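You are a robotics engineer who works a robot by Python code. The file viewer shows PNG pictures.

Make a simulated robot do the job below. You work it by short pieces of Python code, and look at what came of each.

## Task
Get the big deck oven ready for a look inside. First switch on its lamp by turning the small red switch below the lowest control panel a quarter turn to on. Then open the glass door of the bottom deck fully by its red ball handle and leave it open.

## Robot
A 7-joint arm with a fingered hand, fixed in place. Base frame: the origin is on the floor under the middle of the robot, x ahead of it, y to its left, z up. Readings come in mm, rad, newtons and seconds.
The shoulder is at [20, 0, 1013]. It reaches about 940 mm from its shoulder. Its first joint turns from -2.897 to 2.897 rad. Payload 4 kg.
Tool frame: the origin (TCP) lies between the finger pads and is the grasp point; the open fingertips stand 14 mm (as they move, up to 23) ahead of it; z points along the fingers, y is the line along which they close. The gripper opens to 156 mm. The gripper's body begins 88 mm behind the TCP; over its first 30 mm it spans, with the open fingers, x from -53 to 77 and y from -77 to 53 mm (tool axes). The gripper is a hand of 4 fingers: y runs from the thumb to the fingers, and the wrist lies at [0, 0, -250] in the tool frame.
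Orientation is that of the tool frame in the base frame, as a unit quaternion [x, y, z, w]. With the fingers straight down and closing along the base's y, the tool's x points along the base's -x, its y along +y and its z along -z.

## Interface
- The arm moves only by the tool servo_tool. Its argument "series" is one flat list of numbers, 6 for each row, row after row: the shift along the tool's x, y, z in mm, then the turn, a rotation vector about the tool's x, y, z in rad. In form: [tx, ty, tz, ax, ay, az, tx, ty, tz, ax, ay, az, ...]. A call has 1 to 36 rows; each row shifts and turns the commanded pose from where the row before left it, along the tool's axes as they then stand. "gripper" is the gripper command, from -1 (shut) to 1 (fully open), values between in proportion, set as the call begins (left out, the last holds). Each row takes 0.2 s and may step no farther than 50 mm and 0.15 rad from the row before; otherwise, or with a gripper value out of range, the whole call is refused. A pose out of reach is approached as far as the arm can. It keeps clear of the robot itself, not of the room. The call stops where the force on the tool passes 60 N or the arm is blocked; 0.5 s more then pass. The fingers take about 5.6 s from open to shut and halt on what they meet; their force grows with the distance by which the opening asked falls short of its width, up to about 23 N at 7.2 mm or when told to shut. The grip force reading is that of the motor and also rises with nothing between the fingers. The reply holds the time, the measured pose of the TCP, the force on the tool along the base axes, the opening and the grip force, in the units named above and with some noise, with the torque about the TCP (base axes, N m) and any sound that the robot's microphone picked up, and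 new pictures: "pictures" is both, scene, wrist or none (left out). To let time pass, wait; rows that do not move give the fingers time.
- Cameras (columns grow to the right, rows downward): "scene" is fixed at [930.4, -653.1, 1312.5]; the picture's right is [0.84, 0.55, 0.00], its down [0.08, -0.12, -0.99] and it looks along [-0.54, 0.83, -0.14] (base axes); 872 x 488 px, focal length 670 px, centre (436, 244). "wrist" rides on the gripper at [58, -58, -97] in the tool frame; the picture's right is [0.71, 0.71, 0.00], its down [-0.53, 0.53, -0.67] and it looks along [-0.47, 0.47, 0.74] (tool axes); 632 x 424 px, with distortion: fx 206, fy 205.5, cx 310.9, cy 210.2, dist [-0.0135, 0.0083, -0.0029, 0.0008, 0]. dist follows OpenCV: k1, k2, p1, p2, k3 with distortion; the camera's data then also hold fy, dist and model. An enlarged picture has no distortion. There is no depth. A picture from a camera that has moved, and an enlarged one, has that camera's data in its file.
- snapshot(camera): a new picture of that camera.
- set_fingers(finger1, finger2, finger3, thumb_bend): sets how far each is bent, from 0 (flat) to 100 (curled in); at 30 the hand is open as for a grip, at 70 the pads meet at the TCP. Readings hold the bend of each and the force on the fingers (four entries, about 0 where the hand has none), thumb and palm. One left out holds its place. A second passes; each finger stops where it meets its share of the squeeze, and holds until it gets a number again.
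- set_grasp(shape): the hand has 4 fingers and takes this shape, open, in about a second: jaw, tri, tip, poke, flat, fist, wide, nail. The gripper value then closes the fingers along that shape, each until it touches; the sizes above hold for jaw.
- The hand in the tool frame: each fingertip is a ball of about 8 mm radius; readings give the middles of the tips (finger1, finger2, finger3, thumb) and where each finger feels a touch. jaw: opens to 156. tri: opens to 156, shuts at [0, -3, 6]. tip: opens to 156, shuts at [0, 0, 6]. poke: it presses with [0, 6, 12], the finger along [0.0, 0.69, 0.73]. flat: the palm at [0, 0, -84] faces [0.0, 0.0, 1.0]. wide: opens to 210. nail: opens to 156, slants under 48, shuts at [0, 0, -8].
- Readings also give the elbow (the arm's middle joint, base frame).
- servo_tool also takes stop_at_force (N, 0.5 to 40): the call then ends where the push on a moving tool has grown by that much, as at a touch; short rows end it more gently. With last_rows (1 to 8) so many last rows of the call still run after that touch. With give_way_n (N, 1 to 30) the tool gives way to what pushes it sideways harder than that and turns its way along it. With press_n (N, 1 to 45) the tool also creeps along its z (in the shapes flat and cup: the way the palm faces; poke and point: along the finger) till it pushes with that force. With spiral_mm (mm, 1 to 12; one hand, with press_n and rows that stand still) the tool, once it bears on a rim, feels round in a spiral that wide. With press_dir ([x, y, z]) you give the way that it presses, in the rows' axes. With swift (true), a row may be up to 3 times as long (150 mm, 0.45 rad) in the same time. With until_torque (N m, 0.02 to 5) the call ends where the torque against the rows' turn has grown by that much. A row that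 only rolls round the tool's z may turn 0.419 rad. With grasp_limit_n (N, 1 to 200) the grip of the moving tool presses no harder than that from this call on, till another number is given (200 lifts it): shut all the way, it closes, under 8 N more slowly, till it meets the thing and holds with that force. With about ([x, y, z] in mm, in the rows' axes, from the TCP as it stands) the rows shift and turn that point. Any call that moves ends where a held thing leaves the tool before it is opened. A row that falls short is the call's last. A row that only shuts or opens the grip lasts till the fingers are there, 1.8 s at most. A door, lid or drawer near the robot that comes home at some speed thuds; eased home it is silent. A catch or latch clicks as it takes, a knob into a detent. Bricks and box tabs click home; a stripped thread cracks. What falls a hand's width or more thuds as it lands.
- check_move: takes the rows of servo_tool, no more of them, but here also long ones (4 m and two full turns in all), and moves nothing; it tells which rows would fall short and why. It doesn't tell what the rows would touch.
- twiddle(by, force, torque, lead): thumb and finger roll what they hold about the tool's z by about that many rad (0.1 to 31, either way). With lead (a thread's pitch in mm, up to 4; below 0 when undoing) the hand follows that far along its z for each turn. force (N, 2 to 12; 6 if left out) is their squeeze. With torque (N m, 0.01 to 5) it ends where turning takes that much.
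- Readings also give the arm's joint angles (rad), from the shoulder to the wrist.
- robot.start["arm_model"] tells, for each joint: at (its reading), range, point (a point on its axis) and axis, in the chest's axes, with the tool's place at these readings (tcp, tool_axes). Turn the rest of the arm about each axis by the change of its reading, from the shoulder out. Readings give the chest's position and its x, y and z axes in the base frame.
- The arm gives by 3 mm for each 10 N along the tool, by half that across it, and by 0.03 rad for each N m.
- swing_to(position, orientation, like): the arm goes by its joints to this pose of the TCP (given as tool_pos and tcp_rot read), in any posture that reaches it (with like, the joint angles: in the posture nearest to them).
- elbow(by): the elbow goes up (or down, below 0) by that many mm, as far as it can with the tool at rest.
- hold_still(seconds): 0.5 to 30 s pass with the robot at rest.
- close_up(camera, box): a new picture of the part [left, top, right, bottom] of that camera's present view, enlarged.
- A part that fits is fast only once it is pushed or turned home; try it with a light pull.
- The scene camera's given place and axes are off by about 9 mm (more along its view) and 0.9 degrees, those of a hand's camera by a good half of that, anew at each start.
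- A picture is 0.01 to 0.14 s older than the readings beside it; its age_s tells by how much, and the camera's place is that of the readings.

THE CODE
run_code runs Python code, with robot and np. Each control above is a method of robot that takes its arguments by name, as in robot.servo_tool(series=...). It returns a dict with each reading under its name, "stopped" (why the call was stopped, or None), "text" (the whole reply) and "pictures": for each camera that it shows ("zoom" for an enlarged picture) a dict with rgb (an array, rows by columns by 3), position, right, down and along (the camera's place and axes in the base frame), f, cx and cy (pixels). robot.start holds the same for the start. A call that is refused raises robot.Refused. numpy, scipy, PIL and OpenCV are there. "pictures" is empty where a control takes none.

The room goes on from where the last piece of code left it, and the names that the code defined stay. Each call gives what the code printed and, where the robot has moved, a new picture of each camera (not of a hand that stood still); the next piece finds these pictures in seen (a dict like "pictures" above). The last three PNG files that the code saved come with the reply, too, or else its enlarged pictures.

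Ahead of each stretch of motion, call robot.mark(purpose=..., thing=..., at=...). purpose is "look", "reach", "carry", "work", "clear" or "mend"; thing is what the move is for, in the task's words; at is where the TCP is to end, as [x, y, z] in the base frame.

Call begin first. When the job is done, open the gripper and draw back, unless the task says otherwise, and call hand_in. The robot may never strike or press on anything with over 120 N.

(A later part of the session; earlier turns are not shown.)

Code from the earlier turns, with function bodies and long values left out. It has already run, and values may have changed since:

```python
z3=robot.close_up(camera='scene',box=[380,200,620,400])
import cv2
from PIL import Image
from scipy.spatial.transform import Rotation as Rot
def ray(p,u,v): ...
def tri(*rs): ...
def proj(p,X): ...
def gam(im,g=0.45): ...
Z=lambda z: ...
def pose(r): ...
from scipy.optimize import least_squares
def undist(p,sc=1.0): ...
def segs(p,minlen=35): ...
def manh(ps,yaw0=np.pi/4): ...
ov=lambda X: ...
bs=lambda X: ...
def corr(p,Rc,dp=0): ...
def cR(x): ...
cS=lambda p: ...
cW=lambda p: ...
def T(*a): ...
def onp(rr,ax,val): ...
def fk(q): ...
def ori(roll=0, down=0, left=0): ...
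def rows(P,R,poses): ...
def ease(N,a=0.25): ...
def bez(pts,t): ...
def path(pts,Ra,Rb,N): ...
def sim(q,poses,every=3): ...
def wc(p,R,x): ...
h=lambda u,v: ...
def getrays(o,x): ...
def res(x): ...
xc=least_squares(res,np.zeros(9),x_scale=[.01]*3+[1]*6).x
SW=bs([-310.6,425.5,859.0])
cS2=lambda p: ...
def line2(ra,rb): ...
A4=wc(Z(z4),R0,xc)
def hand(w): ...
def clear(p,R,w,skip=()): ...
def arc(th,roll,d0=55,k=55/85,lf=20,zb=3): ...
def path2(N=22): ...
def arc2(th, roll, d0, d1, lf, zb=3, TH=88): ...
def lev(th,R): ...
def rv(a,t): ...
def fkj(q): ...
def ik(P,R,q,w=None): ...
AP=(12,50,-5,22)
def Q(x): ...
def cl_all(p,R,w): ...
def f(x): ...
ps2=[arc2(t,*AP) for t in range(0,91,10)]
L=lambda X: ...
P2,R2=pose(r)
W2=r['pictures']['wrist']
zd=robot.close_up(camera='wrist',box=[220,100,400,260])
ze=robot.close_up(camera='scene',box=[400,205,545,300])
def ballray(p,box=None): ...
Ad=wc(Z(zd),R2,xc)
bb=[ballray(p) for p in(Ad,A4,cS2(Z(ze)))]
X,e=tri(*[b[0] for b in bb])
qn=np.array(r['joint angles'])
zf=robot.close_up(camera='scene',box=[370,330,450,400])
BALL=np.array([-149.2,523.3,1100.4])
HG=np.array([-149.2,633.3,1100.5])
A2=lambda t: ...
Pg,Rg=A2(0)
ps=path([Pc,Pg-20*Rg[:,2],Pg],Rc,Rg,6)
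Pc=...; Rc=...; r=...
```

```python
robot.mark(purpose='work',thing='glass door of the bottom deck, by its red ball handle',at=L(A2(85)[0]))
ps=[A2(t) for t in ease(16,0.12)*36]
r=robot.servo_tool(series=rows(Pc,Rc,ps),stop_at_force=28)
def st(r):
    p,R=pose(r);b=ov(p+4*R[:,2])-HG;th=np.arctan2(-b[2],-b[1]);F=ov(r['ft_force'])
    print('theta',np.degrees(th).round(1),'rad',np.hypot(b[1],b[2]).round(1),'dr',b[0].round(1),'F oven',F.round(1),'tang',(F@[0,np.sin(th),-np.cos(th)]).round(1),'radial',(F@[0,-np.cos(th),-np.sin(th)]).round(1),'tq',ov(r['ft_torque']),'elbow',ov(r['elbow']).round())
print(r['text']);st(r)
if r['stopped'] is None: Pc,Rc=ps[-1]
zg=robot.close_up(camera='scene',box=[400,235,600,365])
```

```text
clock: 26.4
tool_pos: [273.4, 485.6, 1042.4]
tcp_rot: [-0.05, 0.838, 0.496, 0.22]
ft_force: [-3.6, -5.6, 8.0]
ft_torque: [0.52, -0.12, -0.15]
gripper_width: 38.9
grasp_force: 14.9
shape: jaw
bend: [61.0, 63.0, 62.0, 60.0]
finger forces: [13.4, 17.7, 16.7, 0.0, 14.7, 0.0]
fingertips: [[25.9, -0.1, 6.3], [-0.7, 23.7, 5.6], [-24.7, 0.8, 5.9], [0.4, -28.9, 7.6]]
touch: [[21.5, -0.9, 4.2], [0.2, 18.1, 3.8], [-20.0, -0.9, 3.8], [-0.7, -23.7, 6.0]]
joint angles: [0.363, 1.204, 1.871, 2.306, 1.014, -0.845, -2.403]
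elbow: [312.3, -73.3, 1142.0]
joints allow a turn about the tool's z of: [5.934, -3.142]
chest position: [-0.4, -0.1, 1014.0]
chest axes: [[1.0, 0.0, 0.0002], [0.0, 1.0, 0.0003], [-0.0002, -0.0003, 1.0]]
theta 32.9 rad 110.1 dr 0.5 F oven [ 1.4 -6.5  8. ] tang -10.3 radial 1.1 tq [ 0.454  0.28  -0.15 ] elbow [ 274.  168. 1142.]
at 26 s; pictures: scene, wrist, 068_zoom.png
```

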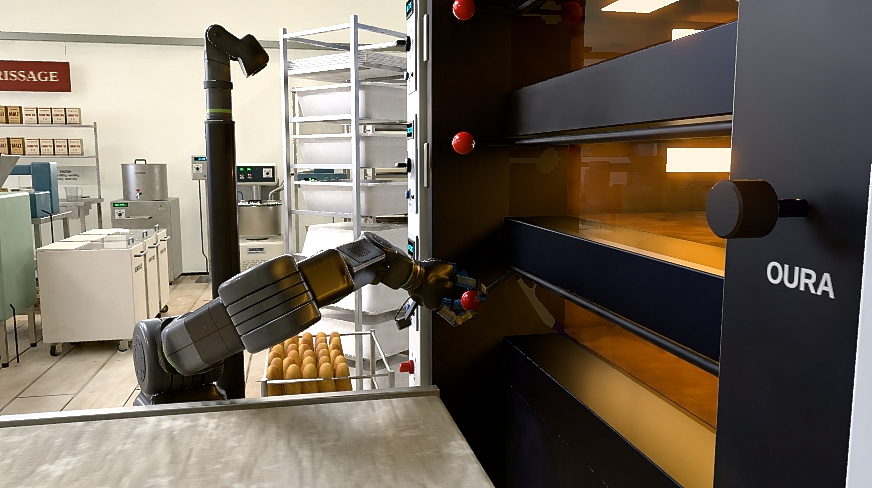

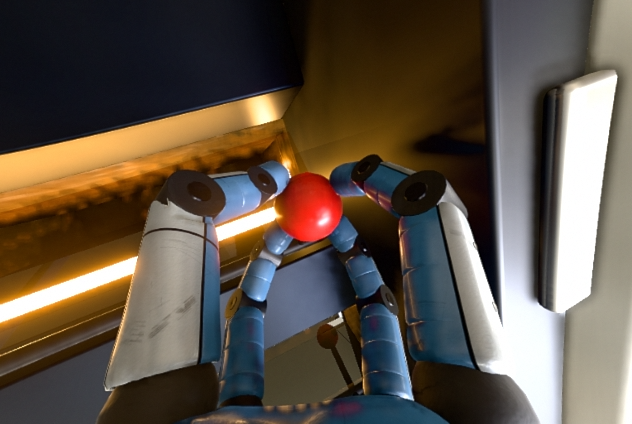

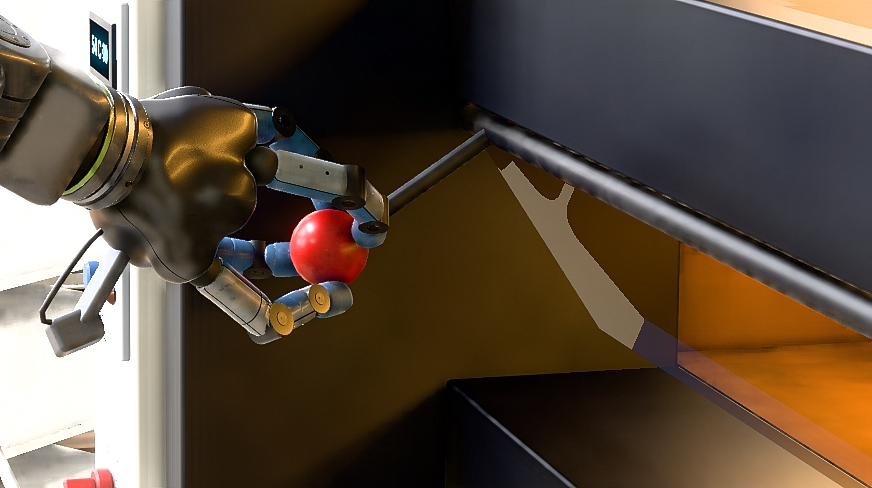

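```python
qn=np.array(r['joint angles'])
def raise_elbow(q,by):
    p,R,pts,J=fkj(q);z=pts[3][2]+by
    for i in range(400):
        _,_,pts,J=fkj(q)
        if pts[3][2]>=z:break
        v=np.linalg.svd(J)[2][-1]
        if fkj(q+0.01*v)[2][3][2]<pts[3][2]: v=-v
        q=ik(p,R,q+0.01*v)[0]
    return q
for by in(0,80,110,130):
    q=raise_elbow(qn,by);print(by,q.round(2),ov(fkj(q)[2][3]).round())
    pe=[A2(t) for t in range(40,96,5)]
    pe+=[(pe[-1][0]-d*pe[-1][1][:,2],pe[-1][1]) for d in(30,60,90,120)]
    sim(q,pe,5)
```

```text
0 [ 0.36  1.2   1.87  2.31  1.01 -0.84 -2.4 ] [ 274.  168. 1141.]
0 [ 0.35  1.22  1.83  2.31  0.93 -0.84 -2.38] 0.0 tcp [-148.  546. 1031.] elb [ 274.  173. 1134.] wr [ -54.  335. 1129.]
5 [ 0.28  1.44  1.6   2.31  0.26 -0.85 -2.29] 0.0 tcp [-148.  583. 1001.] elb [ 279.  202. 1059.] wr [ -54.  354. 1039.]
10 [ 0.21  1.66  1.47  2.15 -0.3  -0.79 -2.27] 0.0 tcp [-148.  630.  990.] elb [266. 221. 980.] wr [-54. 399. 965.]
15 [ 0.52  1.73  1.33  2.48 -0.52 -0.81 -2.27] 0.0 tcp [-103.  530.  972.] elb [314. 130. 953.] wr [ -9. 301. 934.]
80 [ 0.46  0.91  1.82  2.31  1.01 -0.6  -2.18] [ 240.  127. 1222.]
0 [ 0.42  0.94  1.77  2.31  0.89 -0.63 -2.14] 0.0 tcp [-148.  546. 1031.] elb [ 244.  139. 1211.] wr [ -54.  335. 1129.]
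5 [ 0.28  1.23  1.54  2.31  0.2  -0.81 -2.04] 0.0 tcp [-148.  583. 1001.] elb [ 265.  195. 1121.] wr [ -54.  354. 1039.]
10 [ 0.18  1.47  1.39  2.15 -0.35 -0.85 -2.03] 0.0 tcp [-148.  630.  990.] elb [ 261.  228. 1042.] wr [-54. 399. 965.]
15 [ 0.46  1.51  1.28  2.48 -0.57 -0.92 -2.02] 0.0 tcp [-103.  530.  972.] elb [ 312.  150. 1025.] wr [ -9. 301. 934.]
110 [ 0.5   0.78  1.8   2.31  0.97 -0.51 -2.05] [ 218.  111. 1252.]
0 [ 0.45  0.83  1.75  2.31  0.85 -0.55 -2.02] 0.0 tcp [-148.  546. 1031.] elb [ 225.  125. 1239.] wr [ -54.  335. 1129.]
5 [ 0.27  1.15  1.51  2.31  0.18 -0.8  -1.94] 0.0 tcp [-148.  583. 1001.] elb [ 257.  191. 1144.] wr [ -54.  354. 1039.]
10 [ 0.16  1.38  1.35  2.15 -0.36 -0.87 -1.93] 0.0 tcp [-148.  630.  990.] elb [ 255.  230. 1067.] wr [-54. 399. 965.]
15 [ 0.43  1.41  1.25  2.48 -0.58 -0.97 -1.93] 0.0 tcp [-103.  530.  972.] elb [ 306.  157. 1054.] wr [ -9. 301. 934.]
130 [ 0.53  0.68  1.79  2.31  0.91 -0.43 -1.94] [ 198.   98. 1272.]
0 [ 0.47  0.74  1.73  2.31  0.8  -0.49 -1.91] 0.0 tcp [-148.  546. 1031.] elb [ 208.  115. 1258.] wr [ -54.  335. 1129.]
5 [ 0.27  1.09  1.49  2.31  0.15 -0.79 -1.86] 0.0 tcp [-148.  583. 1001.] elb [ 248.  188. 1163.] wr [ -54.  354. 1039.]
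10 [ 0.14  1.32  1.32  2.15 -0.36 -0.89 -1.86] 0.0 tcp [-148.  630.  990.] elb [ 248.  232. 1087.] wr [-54. 399. 965.]
15 [ 0.41  1.34  1.23  2.48 -0.59 -1.01 -1.86] 0.0 tcp [-103.  530.  972.] elb [ 299.  163. 1078.] wr [ -9. 301. 934.]
at 26 s; pictures: none, as the robot has not moved
```

```python
for by in(155,170,180,190):
    q=raise_elbow(qn,by);print(by,q.round(2),ov(fkj(q)[2][3]).round())
    sim(q,pe,5)
```

```text
155 [ 0.59  0.55  1.79  2.31  0.78 -0.34 -1.71] [ 166.   81. 1296.]
0 [ 0.5   0.61  1.72  2.31  0.68 -0.4  -1.7 ] 0.0 tcp [-148.  546. 1031.] elb [ 179.   99. 1284.] wr [ -54.  335. 1129.]
5 [ 0.25  0.97  1.44  2.31  0.1  -0.77 -1.7 ] 0.0 tcp [-148.  583. 1001.] elb [ 229.  182. 1195.] wr [ -54.  354. 1039.]
10 [ 0.11  1.2   1.25  2.15 -0.37 -0.94 -1.72] 0.0 tcp [-148.  630.  990.] elb [ 232.  233. 1122.] wr [-54. 399. 965.]
15 [ 0.35  1.2   1.18  2.48 -0.59 -1.09 -1.73] 0.0 tcp [-103.  530.  972.] elb [ 280.  174. 1120.] wr [ -9. 301. 934.]
170 [ 0.63  0.45  1.8   2.31  0.6  -0.28 -1.47] [ 141.   69. 1311.]
0 [ 0.53  0.5   1.7   2.31  0.53 -0.35 -1.47] 0.0 tcp [-148.  546. 1031.] elb [ 153.   87. 1302.] wr [ -54.  335. 1129.]
5 [ 0.23  0.84  1.38  2.31  0.05 -0.76 -1.53] 0.0 tcp [-148.  583. 1001.] elb [ 204.  175. 1227.] wr [ -54.  354. 1039.]
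10 [ 0.06  1.07  1.17  2.15 -0.37 -0.98 -1.59] 0.0 tcp [-148.  630.  990.] elb [ 211.  234. 1157.] wr [-54. 399. 965.]
15 [ 0.28  1.05  1.12  2.48 -0.57 -1.17 -1.59] 0.0 tcp [-103.  530.  972.] elb [ 253.  183. 1162.] wr [ -9. 301. 934.]
180 [ 0.68  0.37  1.82  2.31  0.39 -0.24 -1.21] [ 118.   61. 1321.]
0 [ 0.56  0.4   1.7   2.31  0.33 -0.31 -1.21] 0.0 tcp [-148.  546. 1031.] elb [ 126.   77. 1316.] wr [ -54.  335. 1129.]
5 [ 0.18  0.69  1.3   2.31 -0.02 -0.76 -1.33] 0.0 tcp [-148.  583. 1001.] elb [ 171.  166. 1259.] wr [ -54.  354. 1039.]
10 [-0.02  0.94  1.07  2.15 -0.36 -1.03 -1.44] 0.0 tcp [-148.  630.  990.] elb [ 181.  233. 1191.] wr [-54. 399. 965.]
15 [ 0.18  0.9   1.03  2.48 -0.54 -1.25 -1.45] 0.0 tcp [-103.  530.  972.] elb [ 216.  191. 1202.] wr [ -9. 301. 934.]
190 [ 0.77  0.26  1.87  2.31  0.04 -0.22 -0.79] [  88.   50. 1331.]
0 [ 0.62  0.26  1.71  2.31 -0.01 -0.29 -0.77] 0.0 tcp [-148.  546. 1031.] elb [  87.   63. 1330.] wr [ -54.  335. 1129.]
5 [ 0.04  0.5   1.12  2.31 -0.11 -0.77 -1.06] 0.0 tcp [-148.  583. 1001.] elb [ 117.  153. 1293.] wr [ -54.  354. 1039.]
10 [-0.15  0.79  0.91  2.15 -0.34 -1.08 -1.26] 0.0 tcp [-148.  630.  990.] elb [ 139.  230. 1226.] wr [-54. 399. 965.]
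15 [ 0.01  0.73  0.86  2.48 -0.5  -1.35 -1.27] 0.0 tcp [-103.  530.  972.] elb [ 163.  198. 1241.] wr [ -9. 301. 934.]
at 26 s; pictures: none, as the robot has not moved
```

```python
r=robot.elbow(by=165);print(r['text']);st(r)
qn=np.array(r['joint angles']);sim(qn,pe,5)
print(np.degrees(Rot.from_matrix(Rc.T@pose(r)[1]).as_rotvec()),ov(pose(r)[0]-Pc))
print(robot.check_move(series=[0]*6)['text'], (Pc+np.array(r['fingertips'])@Rc.T).round(),(pose(r)[0]+np.array(r['fingertips'])@pose(r)[1].T).round())
```

```text
clock: 28.4
tool_pos: [275.0, 487.6, 1041.6]
tcp_rot: [-0.049, 0.839, 0.496, 0.217]
ft_force: [-4.2, -3.9, 8.4]
ft_torque: [0.44, -0.07, -0.11]
gripper_width: 40.0
grasp_force: 15.0
shape: jaw
bend: [61.0, 63.0, 62.0, 59.0]
finger forces: [13.9, 15.9, 15.1, 0.0, 14.7, 0.0]
fingertips: [[26.3, -0.2, 5.7], [-0.7, 23.7, 5.6], [-24.7, 0.8, 5.9], [-0.6, -27.5, 5.8]]
touch: [[21.0, -1.3, 4.9], [-0.1, 17.2, 4.4], [-20.9, 0.2, 4.6], [0.2, -23.0, 5.7]]
joint angles: [0.588, 0.534, 1.787, 2.302, 0.768, -0.323, -1.689]
elbow: [174.0, -57.2, 1300.3]
chest position: [-0.5, 0.0, 1014.0]
chest axes: [[1.0, 0.0, 0.0002], [0.0, 1.0, 0.0003], [-0.0002, -0.0003, 1.0]]
theta 33.9 rad 108.4 dr 0.2 F oven [-0.2 -5.7  8.4] tang -10.2 radial 0.1 tq [ 0.362  0.26  -0.11 ] elbow [ 164.   82. 1300.]
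0 [ 0.51  0.6   1.71  2.31  0.67 -0.4  -1.68] 0.0 tcp [-148.  546. 1031.] elb [ 177.   98. 1286.] wr [ -54.  335. 1129.]
5 [ 0.25  0.96  1.44  2.31  0.1  -0.77 -1.69] 0.0 tcp [-148.  583. 1001.] elb [ 227.  182. 1198.] wr [ -54.  354. 1039.]
10 [ 0.1   1.19  1.24  2.15 -0.37 -0.94 -1.71] 0.0 tcp [-148.  630.  990.] elb [ 231.  233. 1125.] wr [-54. 399. 965.]
15 [ 0.35  1.19  1.18  2.48 -0.58 -1.09 -1.72] 0.0 tcp [-103.  530.  972.] elb [ 278.  174. 1123.] wr [ -9. 301. 934.]
[-0.794 -0.482  0.083] [ 0.196 -1.058  4.125]
every row is in reach
fingertips at the last pose, as now bent (base frame): [[255.0, 496.0, 1024.0], [271.0, 504.0, 1053.0], [301.0, 489.0, 1045.0], [287.0, 479.0, 1012.0]] [[ 254.  497. 1024.]
 [ 271.  505. 1054.]
 [ 300.  491. 1046.]
 [ 286.  479. 1013.]] [[ 253.  496. 1028.]
 [ 270.  504. 1059.]
 [ 299.  490. 1050.]
 [ 286.  479. 1017.]]
at 28 s; pictures: scene, wrist
```

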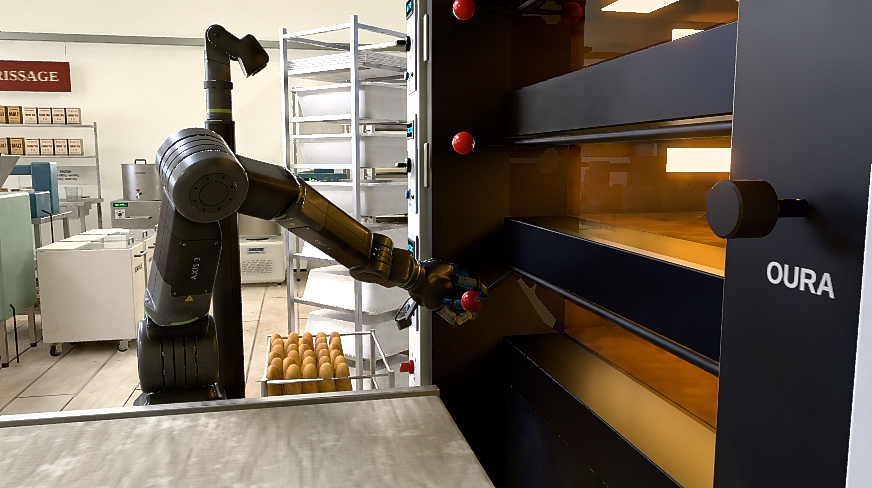

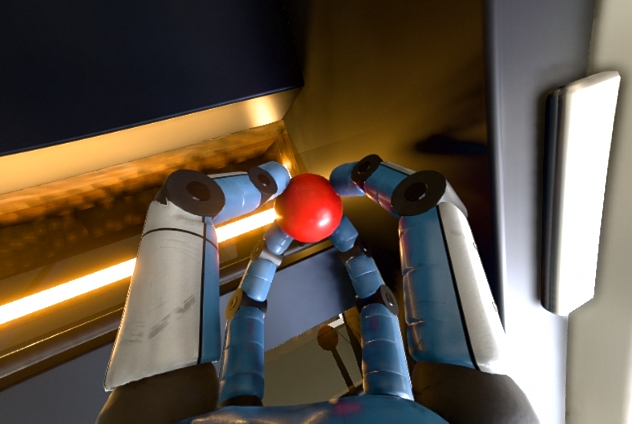

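```python
ps=[A2(t) for t in 36+ease(26,0.1)*55]
ck=robot.check_move(series=rows(Pc,Rc,ps))['text'];assert ck.startswith('every'),ck
r=robot.servo_tool(series=rows(Pc,Rc,ps),stop_at_force=14)
print(r['text']);st(r)
if r['stopped'] is None: Pc,Rc=ps[-1]
zg=robot.close_up(camera='scene',box=[430,245,630,375]);Image.fromarray(gam(Z(zg)['rgb'],0.6)).save('a.png')
```

```text
clock: 34.6
tool_pos: [334.8, 554.4, 993.5]
tcp_rot: [-0.151, 0.649, 0.607, 0.432]
ft_force: [-2.3, 3.7, 1.7]
ft_torque: [-0.04, 0.01, -0.09]
gripper_width: 20.9
grasp_force: 15.2
shape: jaw
bend: [72.0, 71.0, 73.0, 65.0]
finger forces: [0.0, 1.3, 0.1, 0.0, 0.0, 0.0]
fingertips: [[8.9, -1.2, 1.1], [0.4, 8.9, 2.6], [-6.8, 0.4, -0.5], [-0.3, -9.3, 1.3]]
touch: [-, [1.1, 22.8, -16.9], -, -]
joint angles: [0.091, 1.182, 1.244, 2.15, -0.374, -0.948, -1.716]
elbow: [328.5, 6.0, 1127.6]
joints allow a turn about the tool's z of: [5.76, -2.618]
chest position: [-0.4, 0.2, 1014.0]
chest axes: [[1.0, 0.0, 0.0001], [0.0, 1.0, 0.0], [-0.0001, 0.0, 1.0]]
stopped in row 26: the held thing left the tool; the commanded pose is now the measured one
theta 90.0 rad 106.6 dr -4.3 F oven [-4.2  1.   1.7] tang 1.0 radial -1.7 tq [-0.035 -0.021 -0.09 ] elbow [ 229.  235. 1128.]
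at 35 s; pictures: scene, wrist, a.png
```

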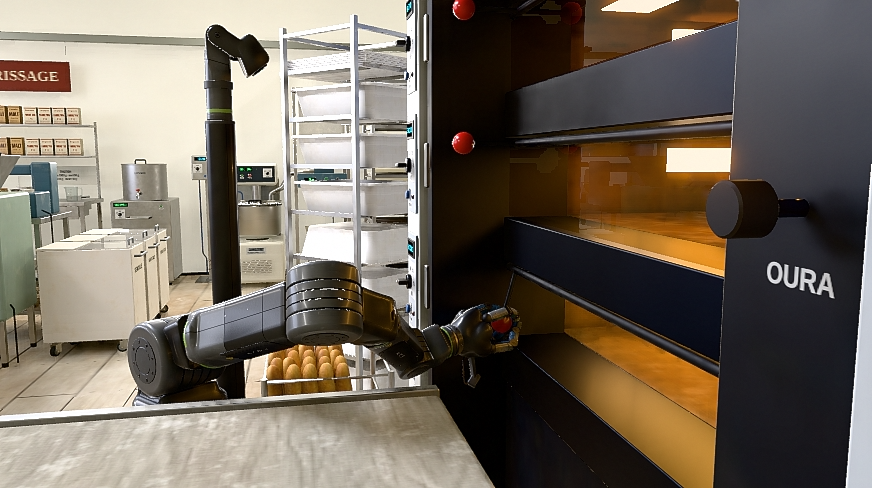

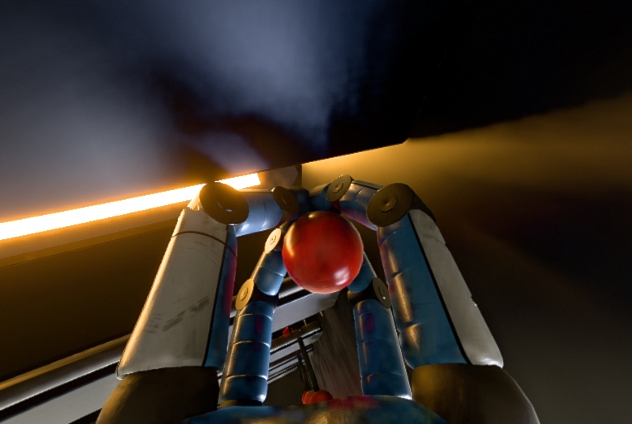

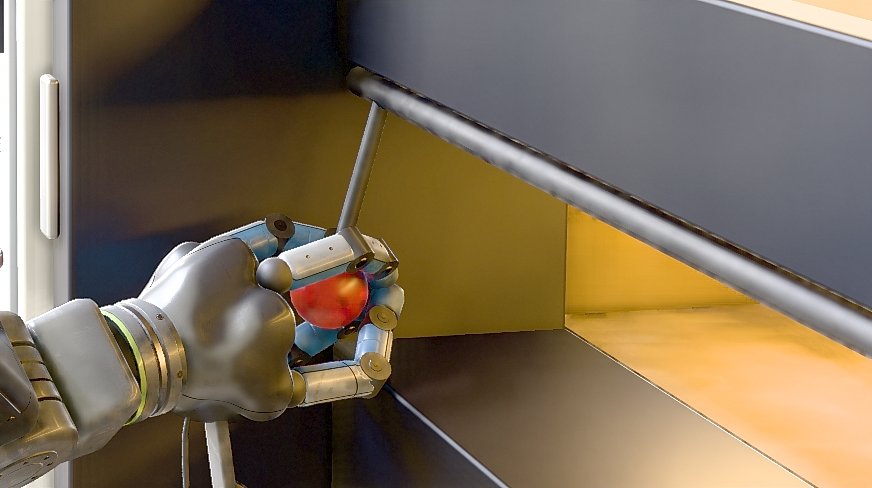

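```python
P3,R3=pose(r)
zh=robot.close_up(camera='wrist',box=[240,170,400,310]);Ah=wc(Z(zh),R3,xc)
zi=robot.close_up(camera='scene',box=[460,262,600,352])
def ballat(th): return HG+Rot.from_euler('x',th,degrees=True).apply(BALL-HG)
def overlay(p,ths,fn,g=0.6):
    im=cv2.resize(gam(p['rgb'],g),None,fx=2,fy=2,interpolation=cv2.INTER_CUBIC)
    for th in ths:
        a,b=proj(p,bs([HG,ballat(th)]))*2
        cv2.line(im,tuple(int(v) for v in a),tuple(int(v) for v in b),(0,255,0),1);cv2.putText(im,str(th),tuple(int(v) for v in b),0,0.5,(0,255,0))
    Image.fromarray(im).save(fn)
overlay(cS2(Z(zi)),[70,75,80,85,90],'a.png');overlay(Ah,[70,75,80,85],'b.png')
a=onp(ray(cS2(Z(zg)),378,108),0,-149.2);b=onp(ray(cS2(Z(zg)),347,226),0,-149.2);print(a,b,np.degrees(np.arctan2(a[2]-b[2],a[1]-b[1])))
b=onp(ray(wc(seen['wrist'],R3,xc),323,251),2,994.5);print(b)
```

```text
[-149.2    630.894 1090.234] [-149.2    614.403 1026.665] 75.45702380284031
[-148.532  600.693  994.5  ]
at 37 s; pictures: a.png, b.png
```

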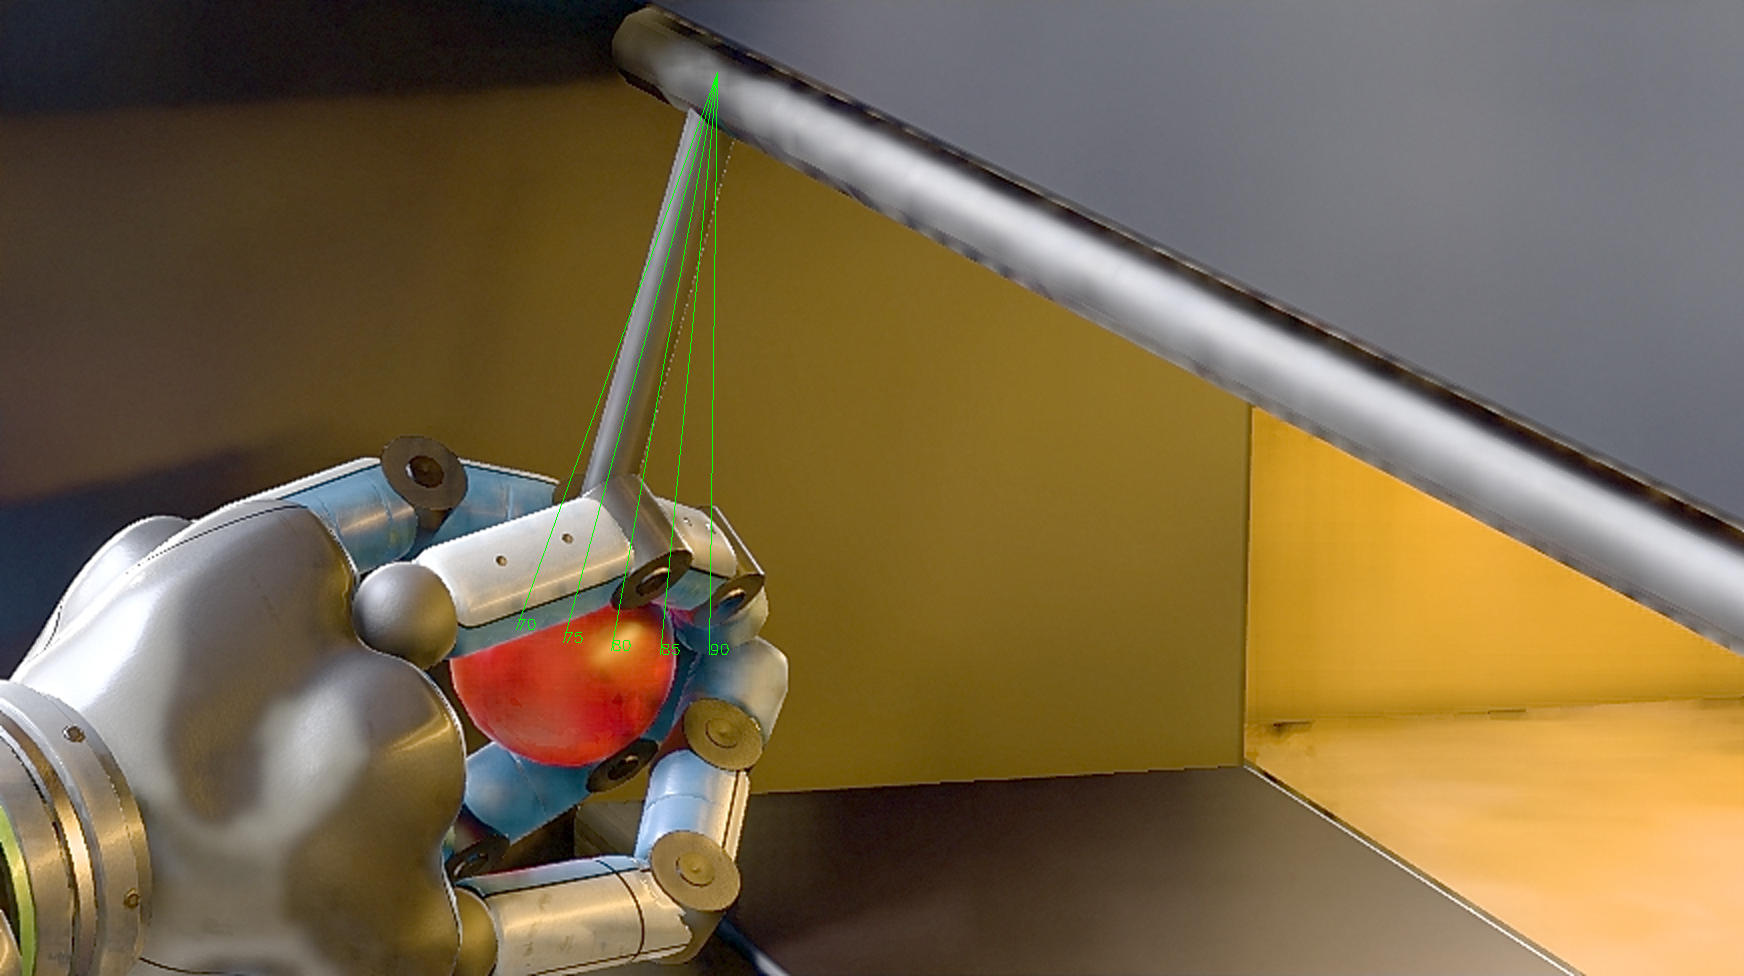

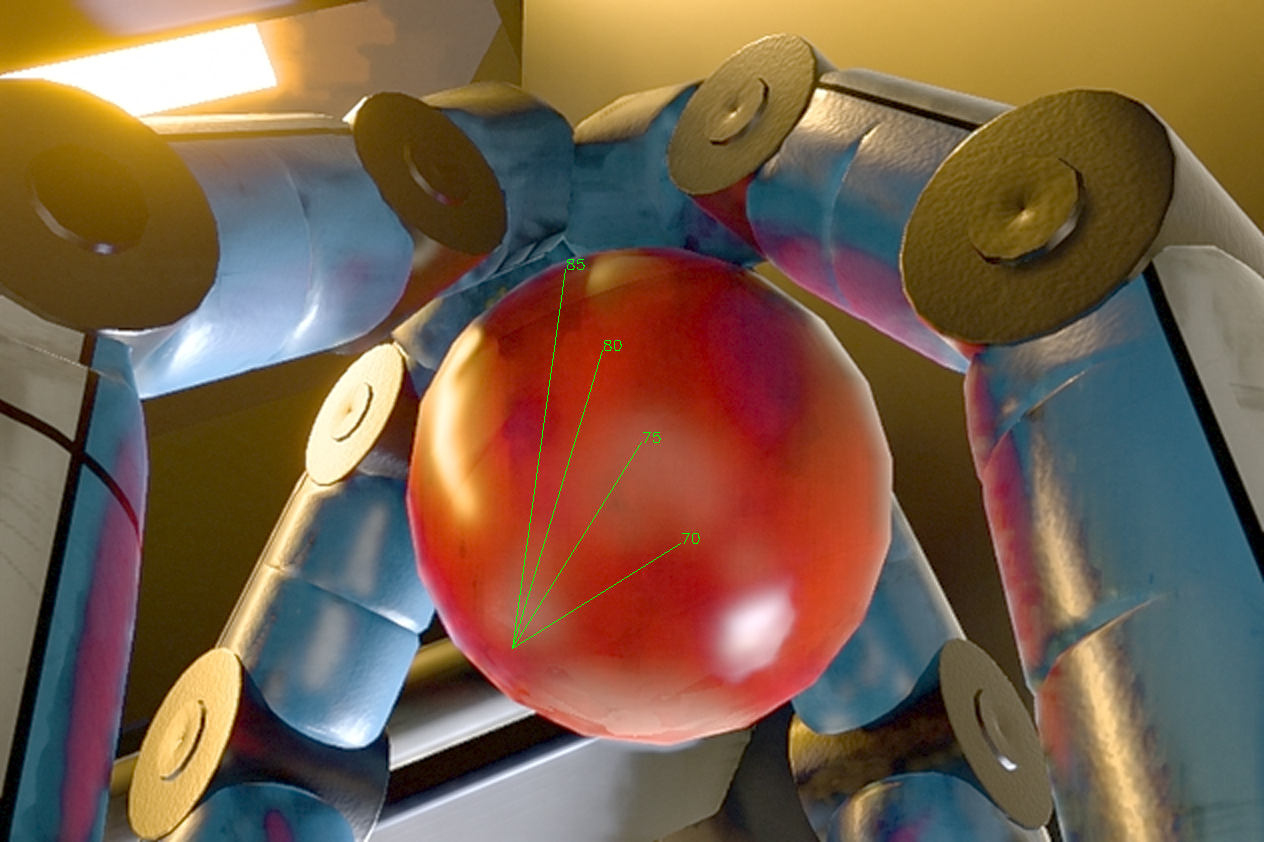

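```python
Pc,Rc=P3,R3
A3=lambda t:arc2(t,*AP,zb=27)
Pb,Rb=A3(74);Pb=Pb-5*Rb[:,2]
mid=bs(ballat(74))-6*Rb[:,2]
ps=path([Pc,mid,mid,Pb],Rc,Rb,9)
for p,R in [(Pc,Rc)]+ps: print(ov(p).round(),(R.T@(bs(ballat(74))-p)).round(),clear(p,R,58,['ball']))
robot.mark(purpose='mend',thing='red ball handle of the bottom deck',at=L(Pb))
r=robot.servo_tool(series=[0]*6,gripper=-0.25)
print(r['text'])
```

```text
[-152.  630.  994.] [  2.   8. -25.] {'strip': 9, 'sill': 11, 'beam': 51, 'col': 55}
[-152.  627.  994.] [  2.   7. -22.] {'strip': 9, 'sill': 11, 'beam': 51, 'col': 55}
[-150.  618.  994.] [  2.   5. -15.] {'strip': 11, 'sill': 12, 'beam': 52, 'col': 57}
[-149.  609.  995.] [ 2.  2. -5.] {'strip': 13, 'sill': 16, 'beam': 53, 'col': 59}
[-147.  602.  995.] [1. 1. 2.] {'strip': 14, 'sill': 22, 'beam': 55}
[-146.  595.  995.] [ 1. -0.  8.] {'strip': 15, 'sill': 25, 'beam': 57}
[-143.  589.  996.] [ 1. -0. 15.] {'strip': 17, 'sill': 28, 'beam': 60}
[-141.  582.  996.] [ 0. -0. 23.] {'strip': 20, 'sill': 34}
[-138.  576.  997.] [ 0. -0. 30.] {'strip': 22, 'sill': 39}
[-137.  573.  997.] [-0.  0. 32.] {'strip': 23, 'sill': 41}
clock: 38.0
tool_pos: [331.6, 553.3, 997.9]
tcp_rot: [-0.152, 0.654, 0.6, 0.436]
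ft_force: [-11.5, -2.7, 16.9]
mean force: [-7.15, -1.47, 10.15]
ft_torque: [-0.79, -0.01, -0.52]
gripper_width: 59.6
grasp_force: 0.1
shape: jaw
bend: [55.0, 55.0, 55.0, 54.0]
finger forces: [0.0, 0.0, 0.0, 0.0, 19.0, 0.0]
fingertips: [[37.4, 0.4, 5.6], [0.5, 35.9, 6.0], [-37.1, -0.6, 5.8], [-0.3, -37.2, 6.5]]
touch: [-, -, -, [4.5, -63.8, -30.3]]
joint angles: [0.093, 1.157, 1.257, 2.164, -0.332, -0.953, -1.737]
elbow: [326.5, 8.1, 1133.9]
joints allow a turn about the tool's z of: [5.76, -2.618]
chest position: [-0.7, -0.1, 1014.0]
chest axes: [[1.0, 0.0, 0.0004], [0.0, 1.0, 0.0003], [-0.0004, -0.0003, 1.0]]
at 38 s; pictures: scene, wrist
```

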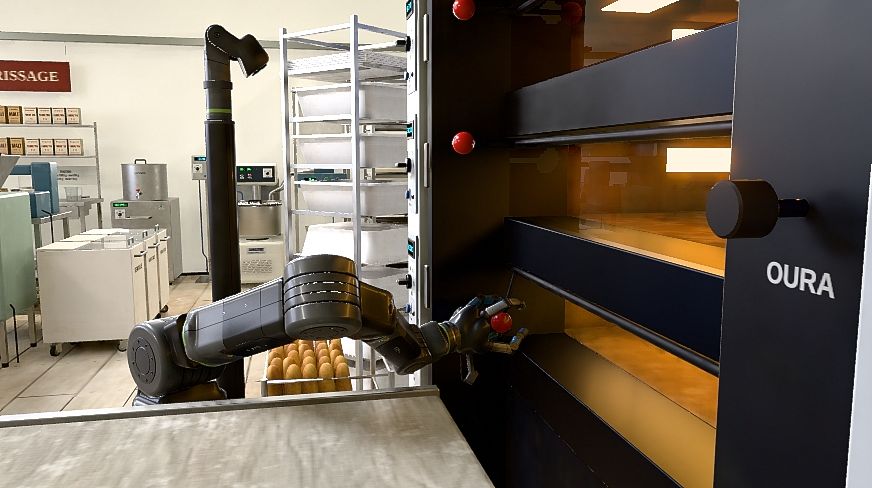

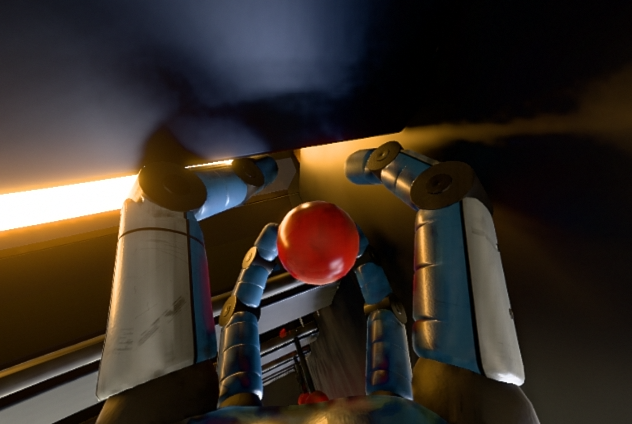

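```python
print(ov(pose(r)[0]+pose(r)[1]@[4.5,-63.8,-30.3]))
r=robot.servo_tool(series=rows(Pc,Rc,ps),pictures='both')
print(r['text']);Pc,Rc=ps[-1];P4,R4=pose(r);print(ov(P4),ov(Pc))
zh=robot.close_up(camera='wrist',box=[250,130,370,230]);Ah=wc(Z(zh),R4,xc)
zi=robot.close_up(camera='scene',box=[460,262,600,352])
overlay(cS2(Z(zi)),[70,75,80,85,90],'a.png');overlay(Ah,[70,75,80,85],'b.png')
```

```text
[-101.926  619.49   949.935]
clock: 40.1
tool_pos: [308.4, 502.8, 994.0]
tcp_rot: [-0.121, 0.717, 0.58, 0.367]
ft_force: [-0.4, 0.9, 0.6]
ft_torque: [-0.01, 0.01, 0.05]
gripper_width: 58.8
grasp_force: 0.1
shape: jaw
bend: [55.0, 55.0, 55.0, 55.0]
finger forces: [0.0, 0.0, 0.0, 0.1, 0.1, 0.0]
fingertips: [[37.4, 0.4, 5.6], [0.5, 35.9, 6.0], [-37.1, -0.6, 5.8], [-0.3, -37.2, 6.5]]
joint angles: [0.274, 1.031, 1.382, 2.363, -0.096, -0.871, -1.688]
elbow: [300.4, -42.0, 1174.7]
joints allow a turn about the tool's z of: [5.934, -2.094]
chest position: [-0.3, 0.2, 1014.0]
chest axes: [[1.0, 0.0, 0.0], [0.0, 1.0, 0.0], [0.0, 0.0, 1.0]]
[-134.456  574.317  994.   ] [-137.213  573.47   996.674]
at 40 s; pictures: scene, wrist, a.png, b.png
```

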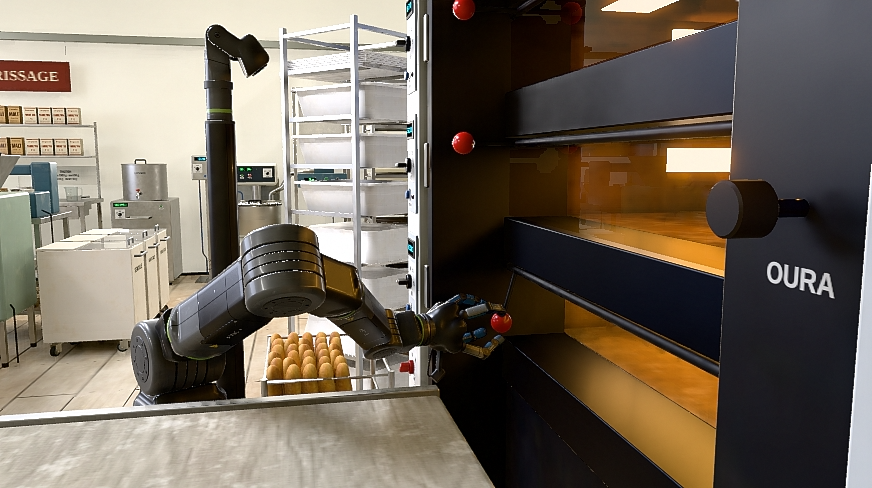

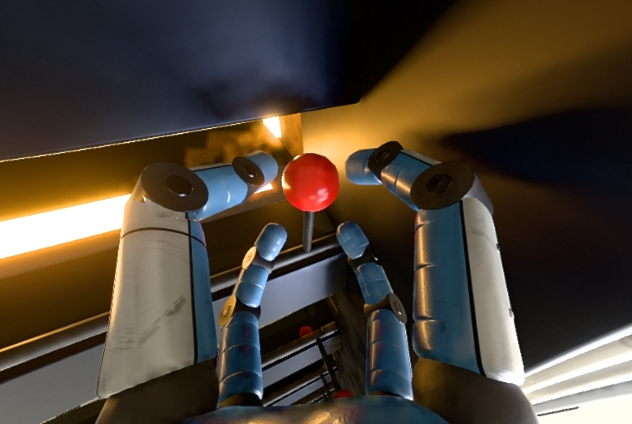

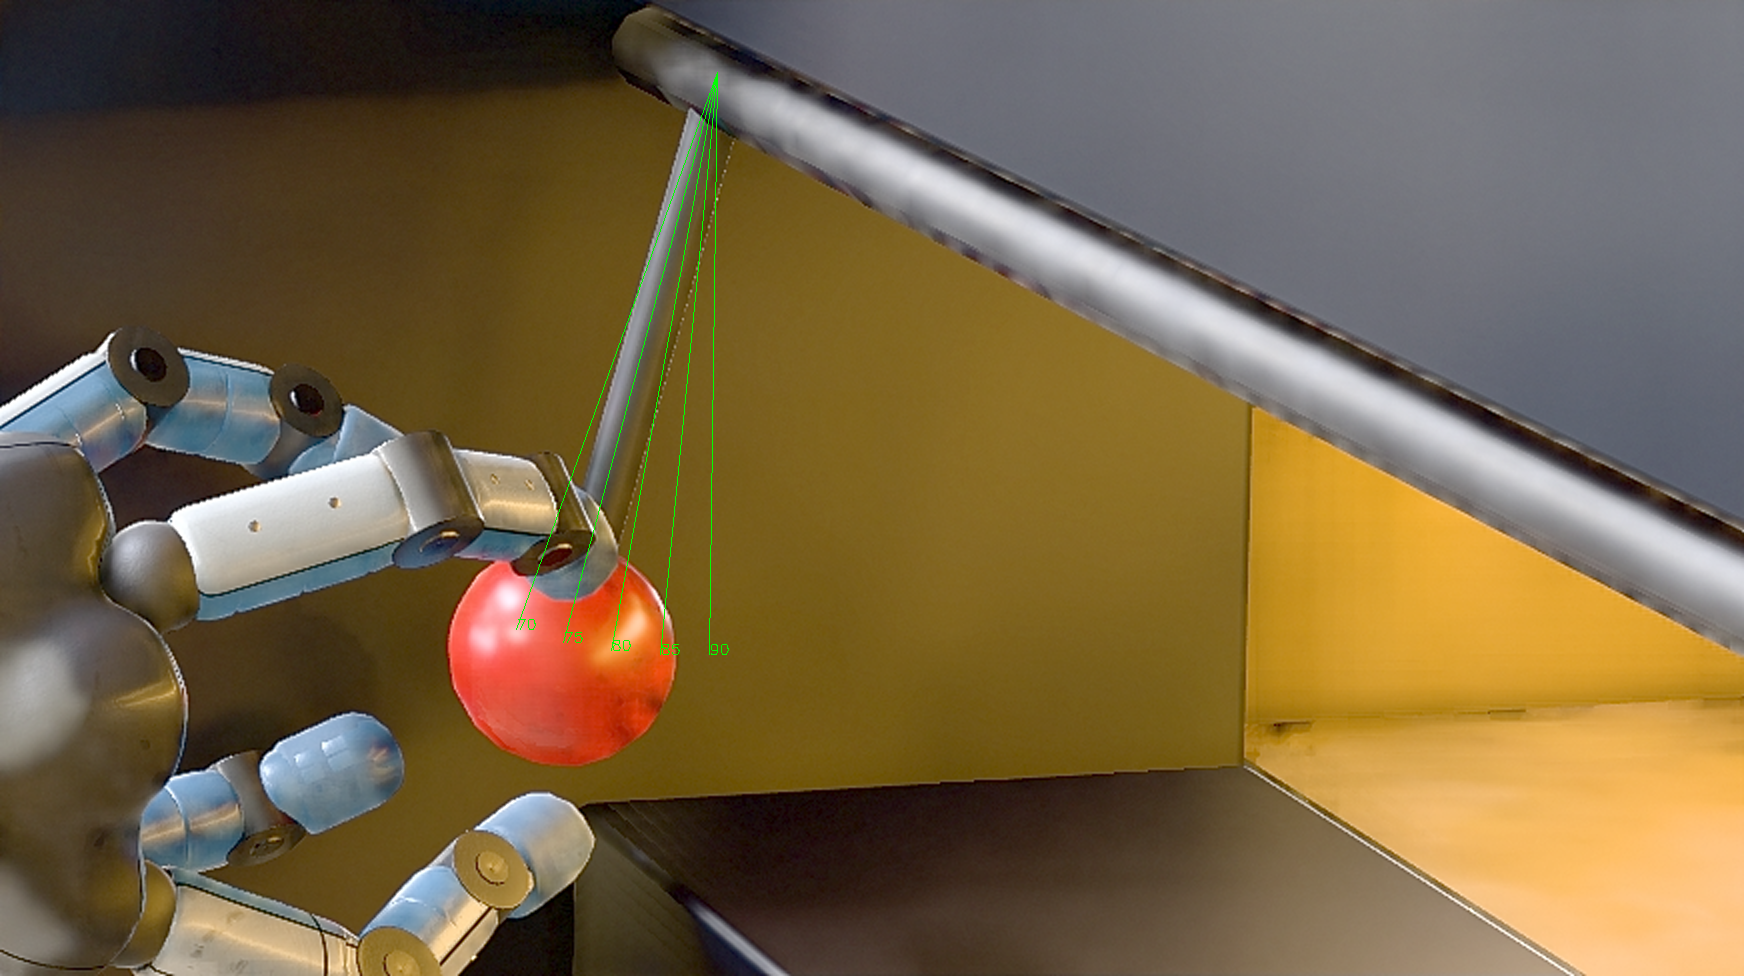

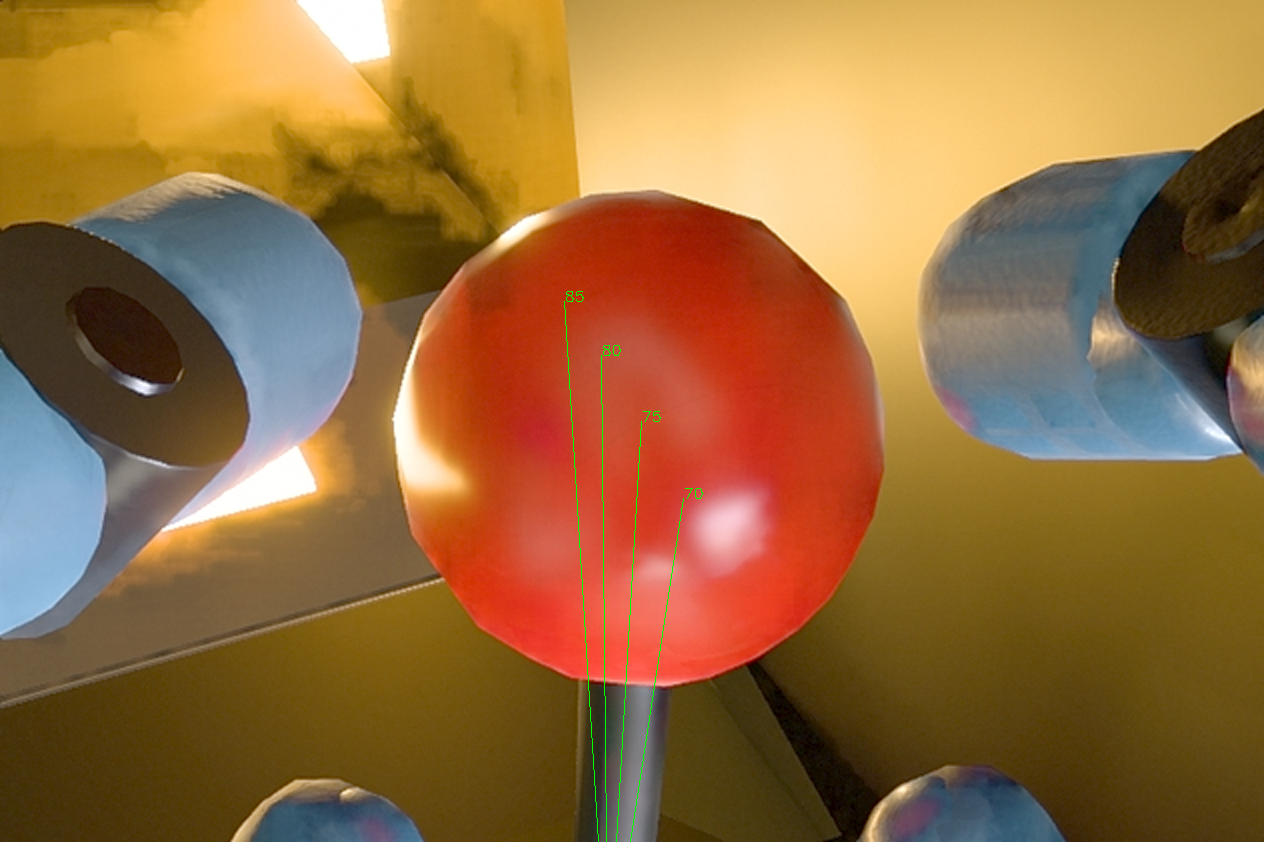

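```python
Pc,Rc=P4,R4
robot.mark(purpose='work',thing='glass door of the bottom deck, by its red ball handle',at=L(bs(ballat(76))-27*Rb[:,2]))
r=robot.servo_tool(series=[0]*6,gripper=-0.76,grasp_limit_n=200)
print(r['gripper_width'],r['finger forces'],r['ft_force'],r['fingertips'])
ps=[(bs(ballat(t))-28*Rb[:,2],Rb) for t in np.arange(73,88.1,1.0)]
r=robot.servo_tool(series=rows(Pc,Rc,ps),stop_at_force=20)
print(r['text']);st(r);P5,R5=pose(r);print(ov(P5))
zh=robot.close_up(camera='wrist',box=[250,130,370,230]);Ah=wc(Z(zh),R5,xc)
zi=robot.close_up(camera='scene',box=[460,262,600,352])
overlay(cS2(Z(zi)),[70,75,80,85,90],'a.png');overlay(Ah,[70,75,80,85],'b.png')
```

```text
19.7 [0.0, 0.0, 0.0, 0.0, 0.0, 0.0] [0.6, 0.1, 0.3] [[15.5, -0.2, 4.8], [0.0, 14.9, 4.9], [-16.2, -0.3, 5.5], [-0.4, -15.7, 5.5]]
clock: 44.6
tool_pos: [314.5, 512.9, 993.8]
tcp_rot: [-0.121, 0.722, 0.574, 0.367]
ft_force: [-1.7, -6.3, 0.5]
ft_torque: [-0.05, 0.0, -0.05]
gripper_width: 20.4
grasp_force: 4.6
shape: jaw
bend: [67.0, 69.0, 67.0, 65.0]
finger forces: [4.1, 1.4, 5.2, 0.0, 1.8, 0.1]
fingertips: [[15.5, -0.2, 4.8], [0.4, 11.4, 4.5], [-16.2, -0.3, 5.5], [-0.1, -14.6, 4.6]]
touch: [[13.9, -2.2, 13.7], [0.2, 9.7, 13.1], [-13.9, -2.1, 14.8], [-0.2, -15.3, 13.1]]
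joint angles: [0.241, 1.018, 1.367, 2.323, -0.077, -0.853, -1.682]
elbow: [301.8, -33.6, 1177.6]
joints allow a turn about the tool's z of: [5.934, -2.269]
chest position: [-0.3, 0.0, 1014.0]
chest axes: [[1.0, 0.0, 0.0], [0.0, 1.0, 0.0002], [0.0, -0.0002, 1.0]]
stopped in row 13: the force on the tool changed by as much as was asked; the commanded pose now lies on the row's line, as far along as the tool got
theta 67.7 rad 115.6 dr 10.5 F oven [ 3.2 -5.7  0.5] tang -5.4 radial 1.7 tq [-0.036 -0.035 -0.05 ] elbow [ 238.  188. 1178.]
[-137.225  585.787  993.8  ]
at 45 s; pictures: scene, wrist, a.png, b.png
```

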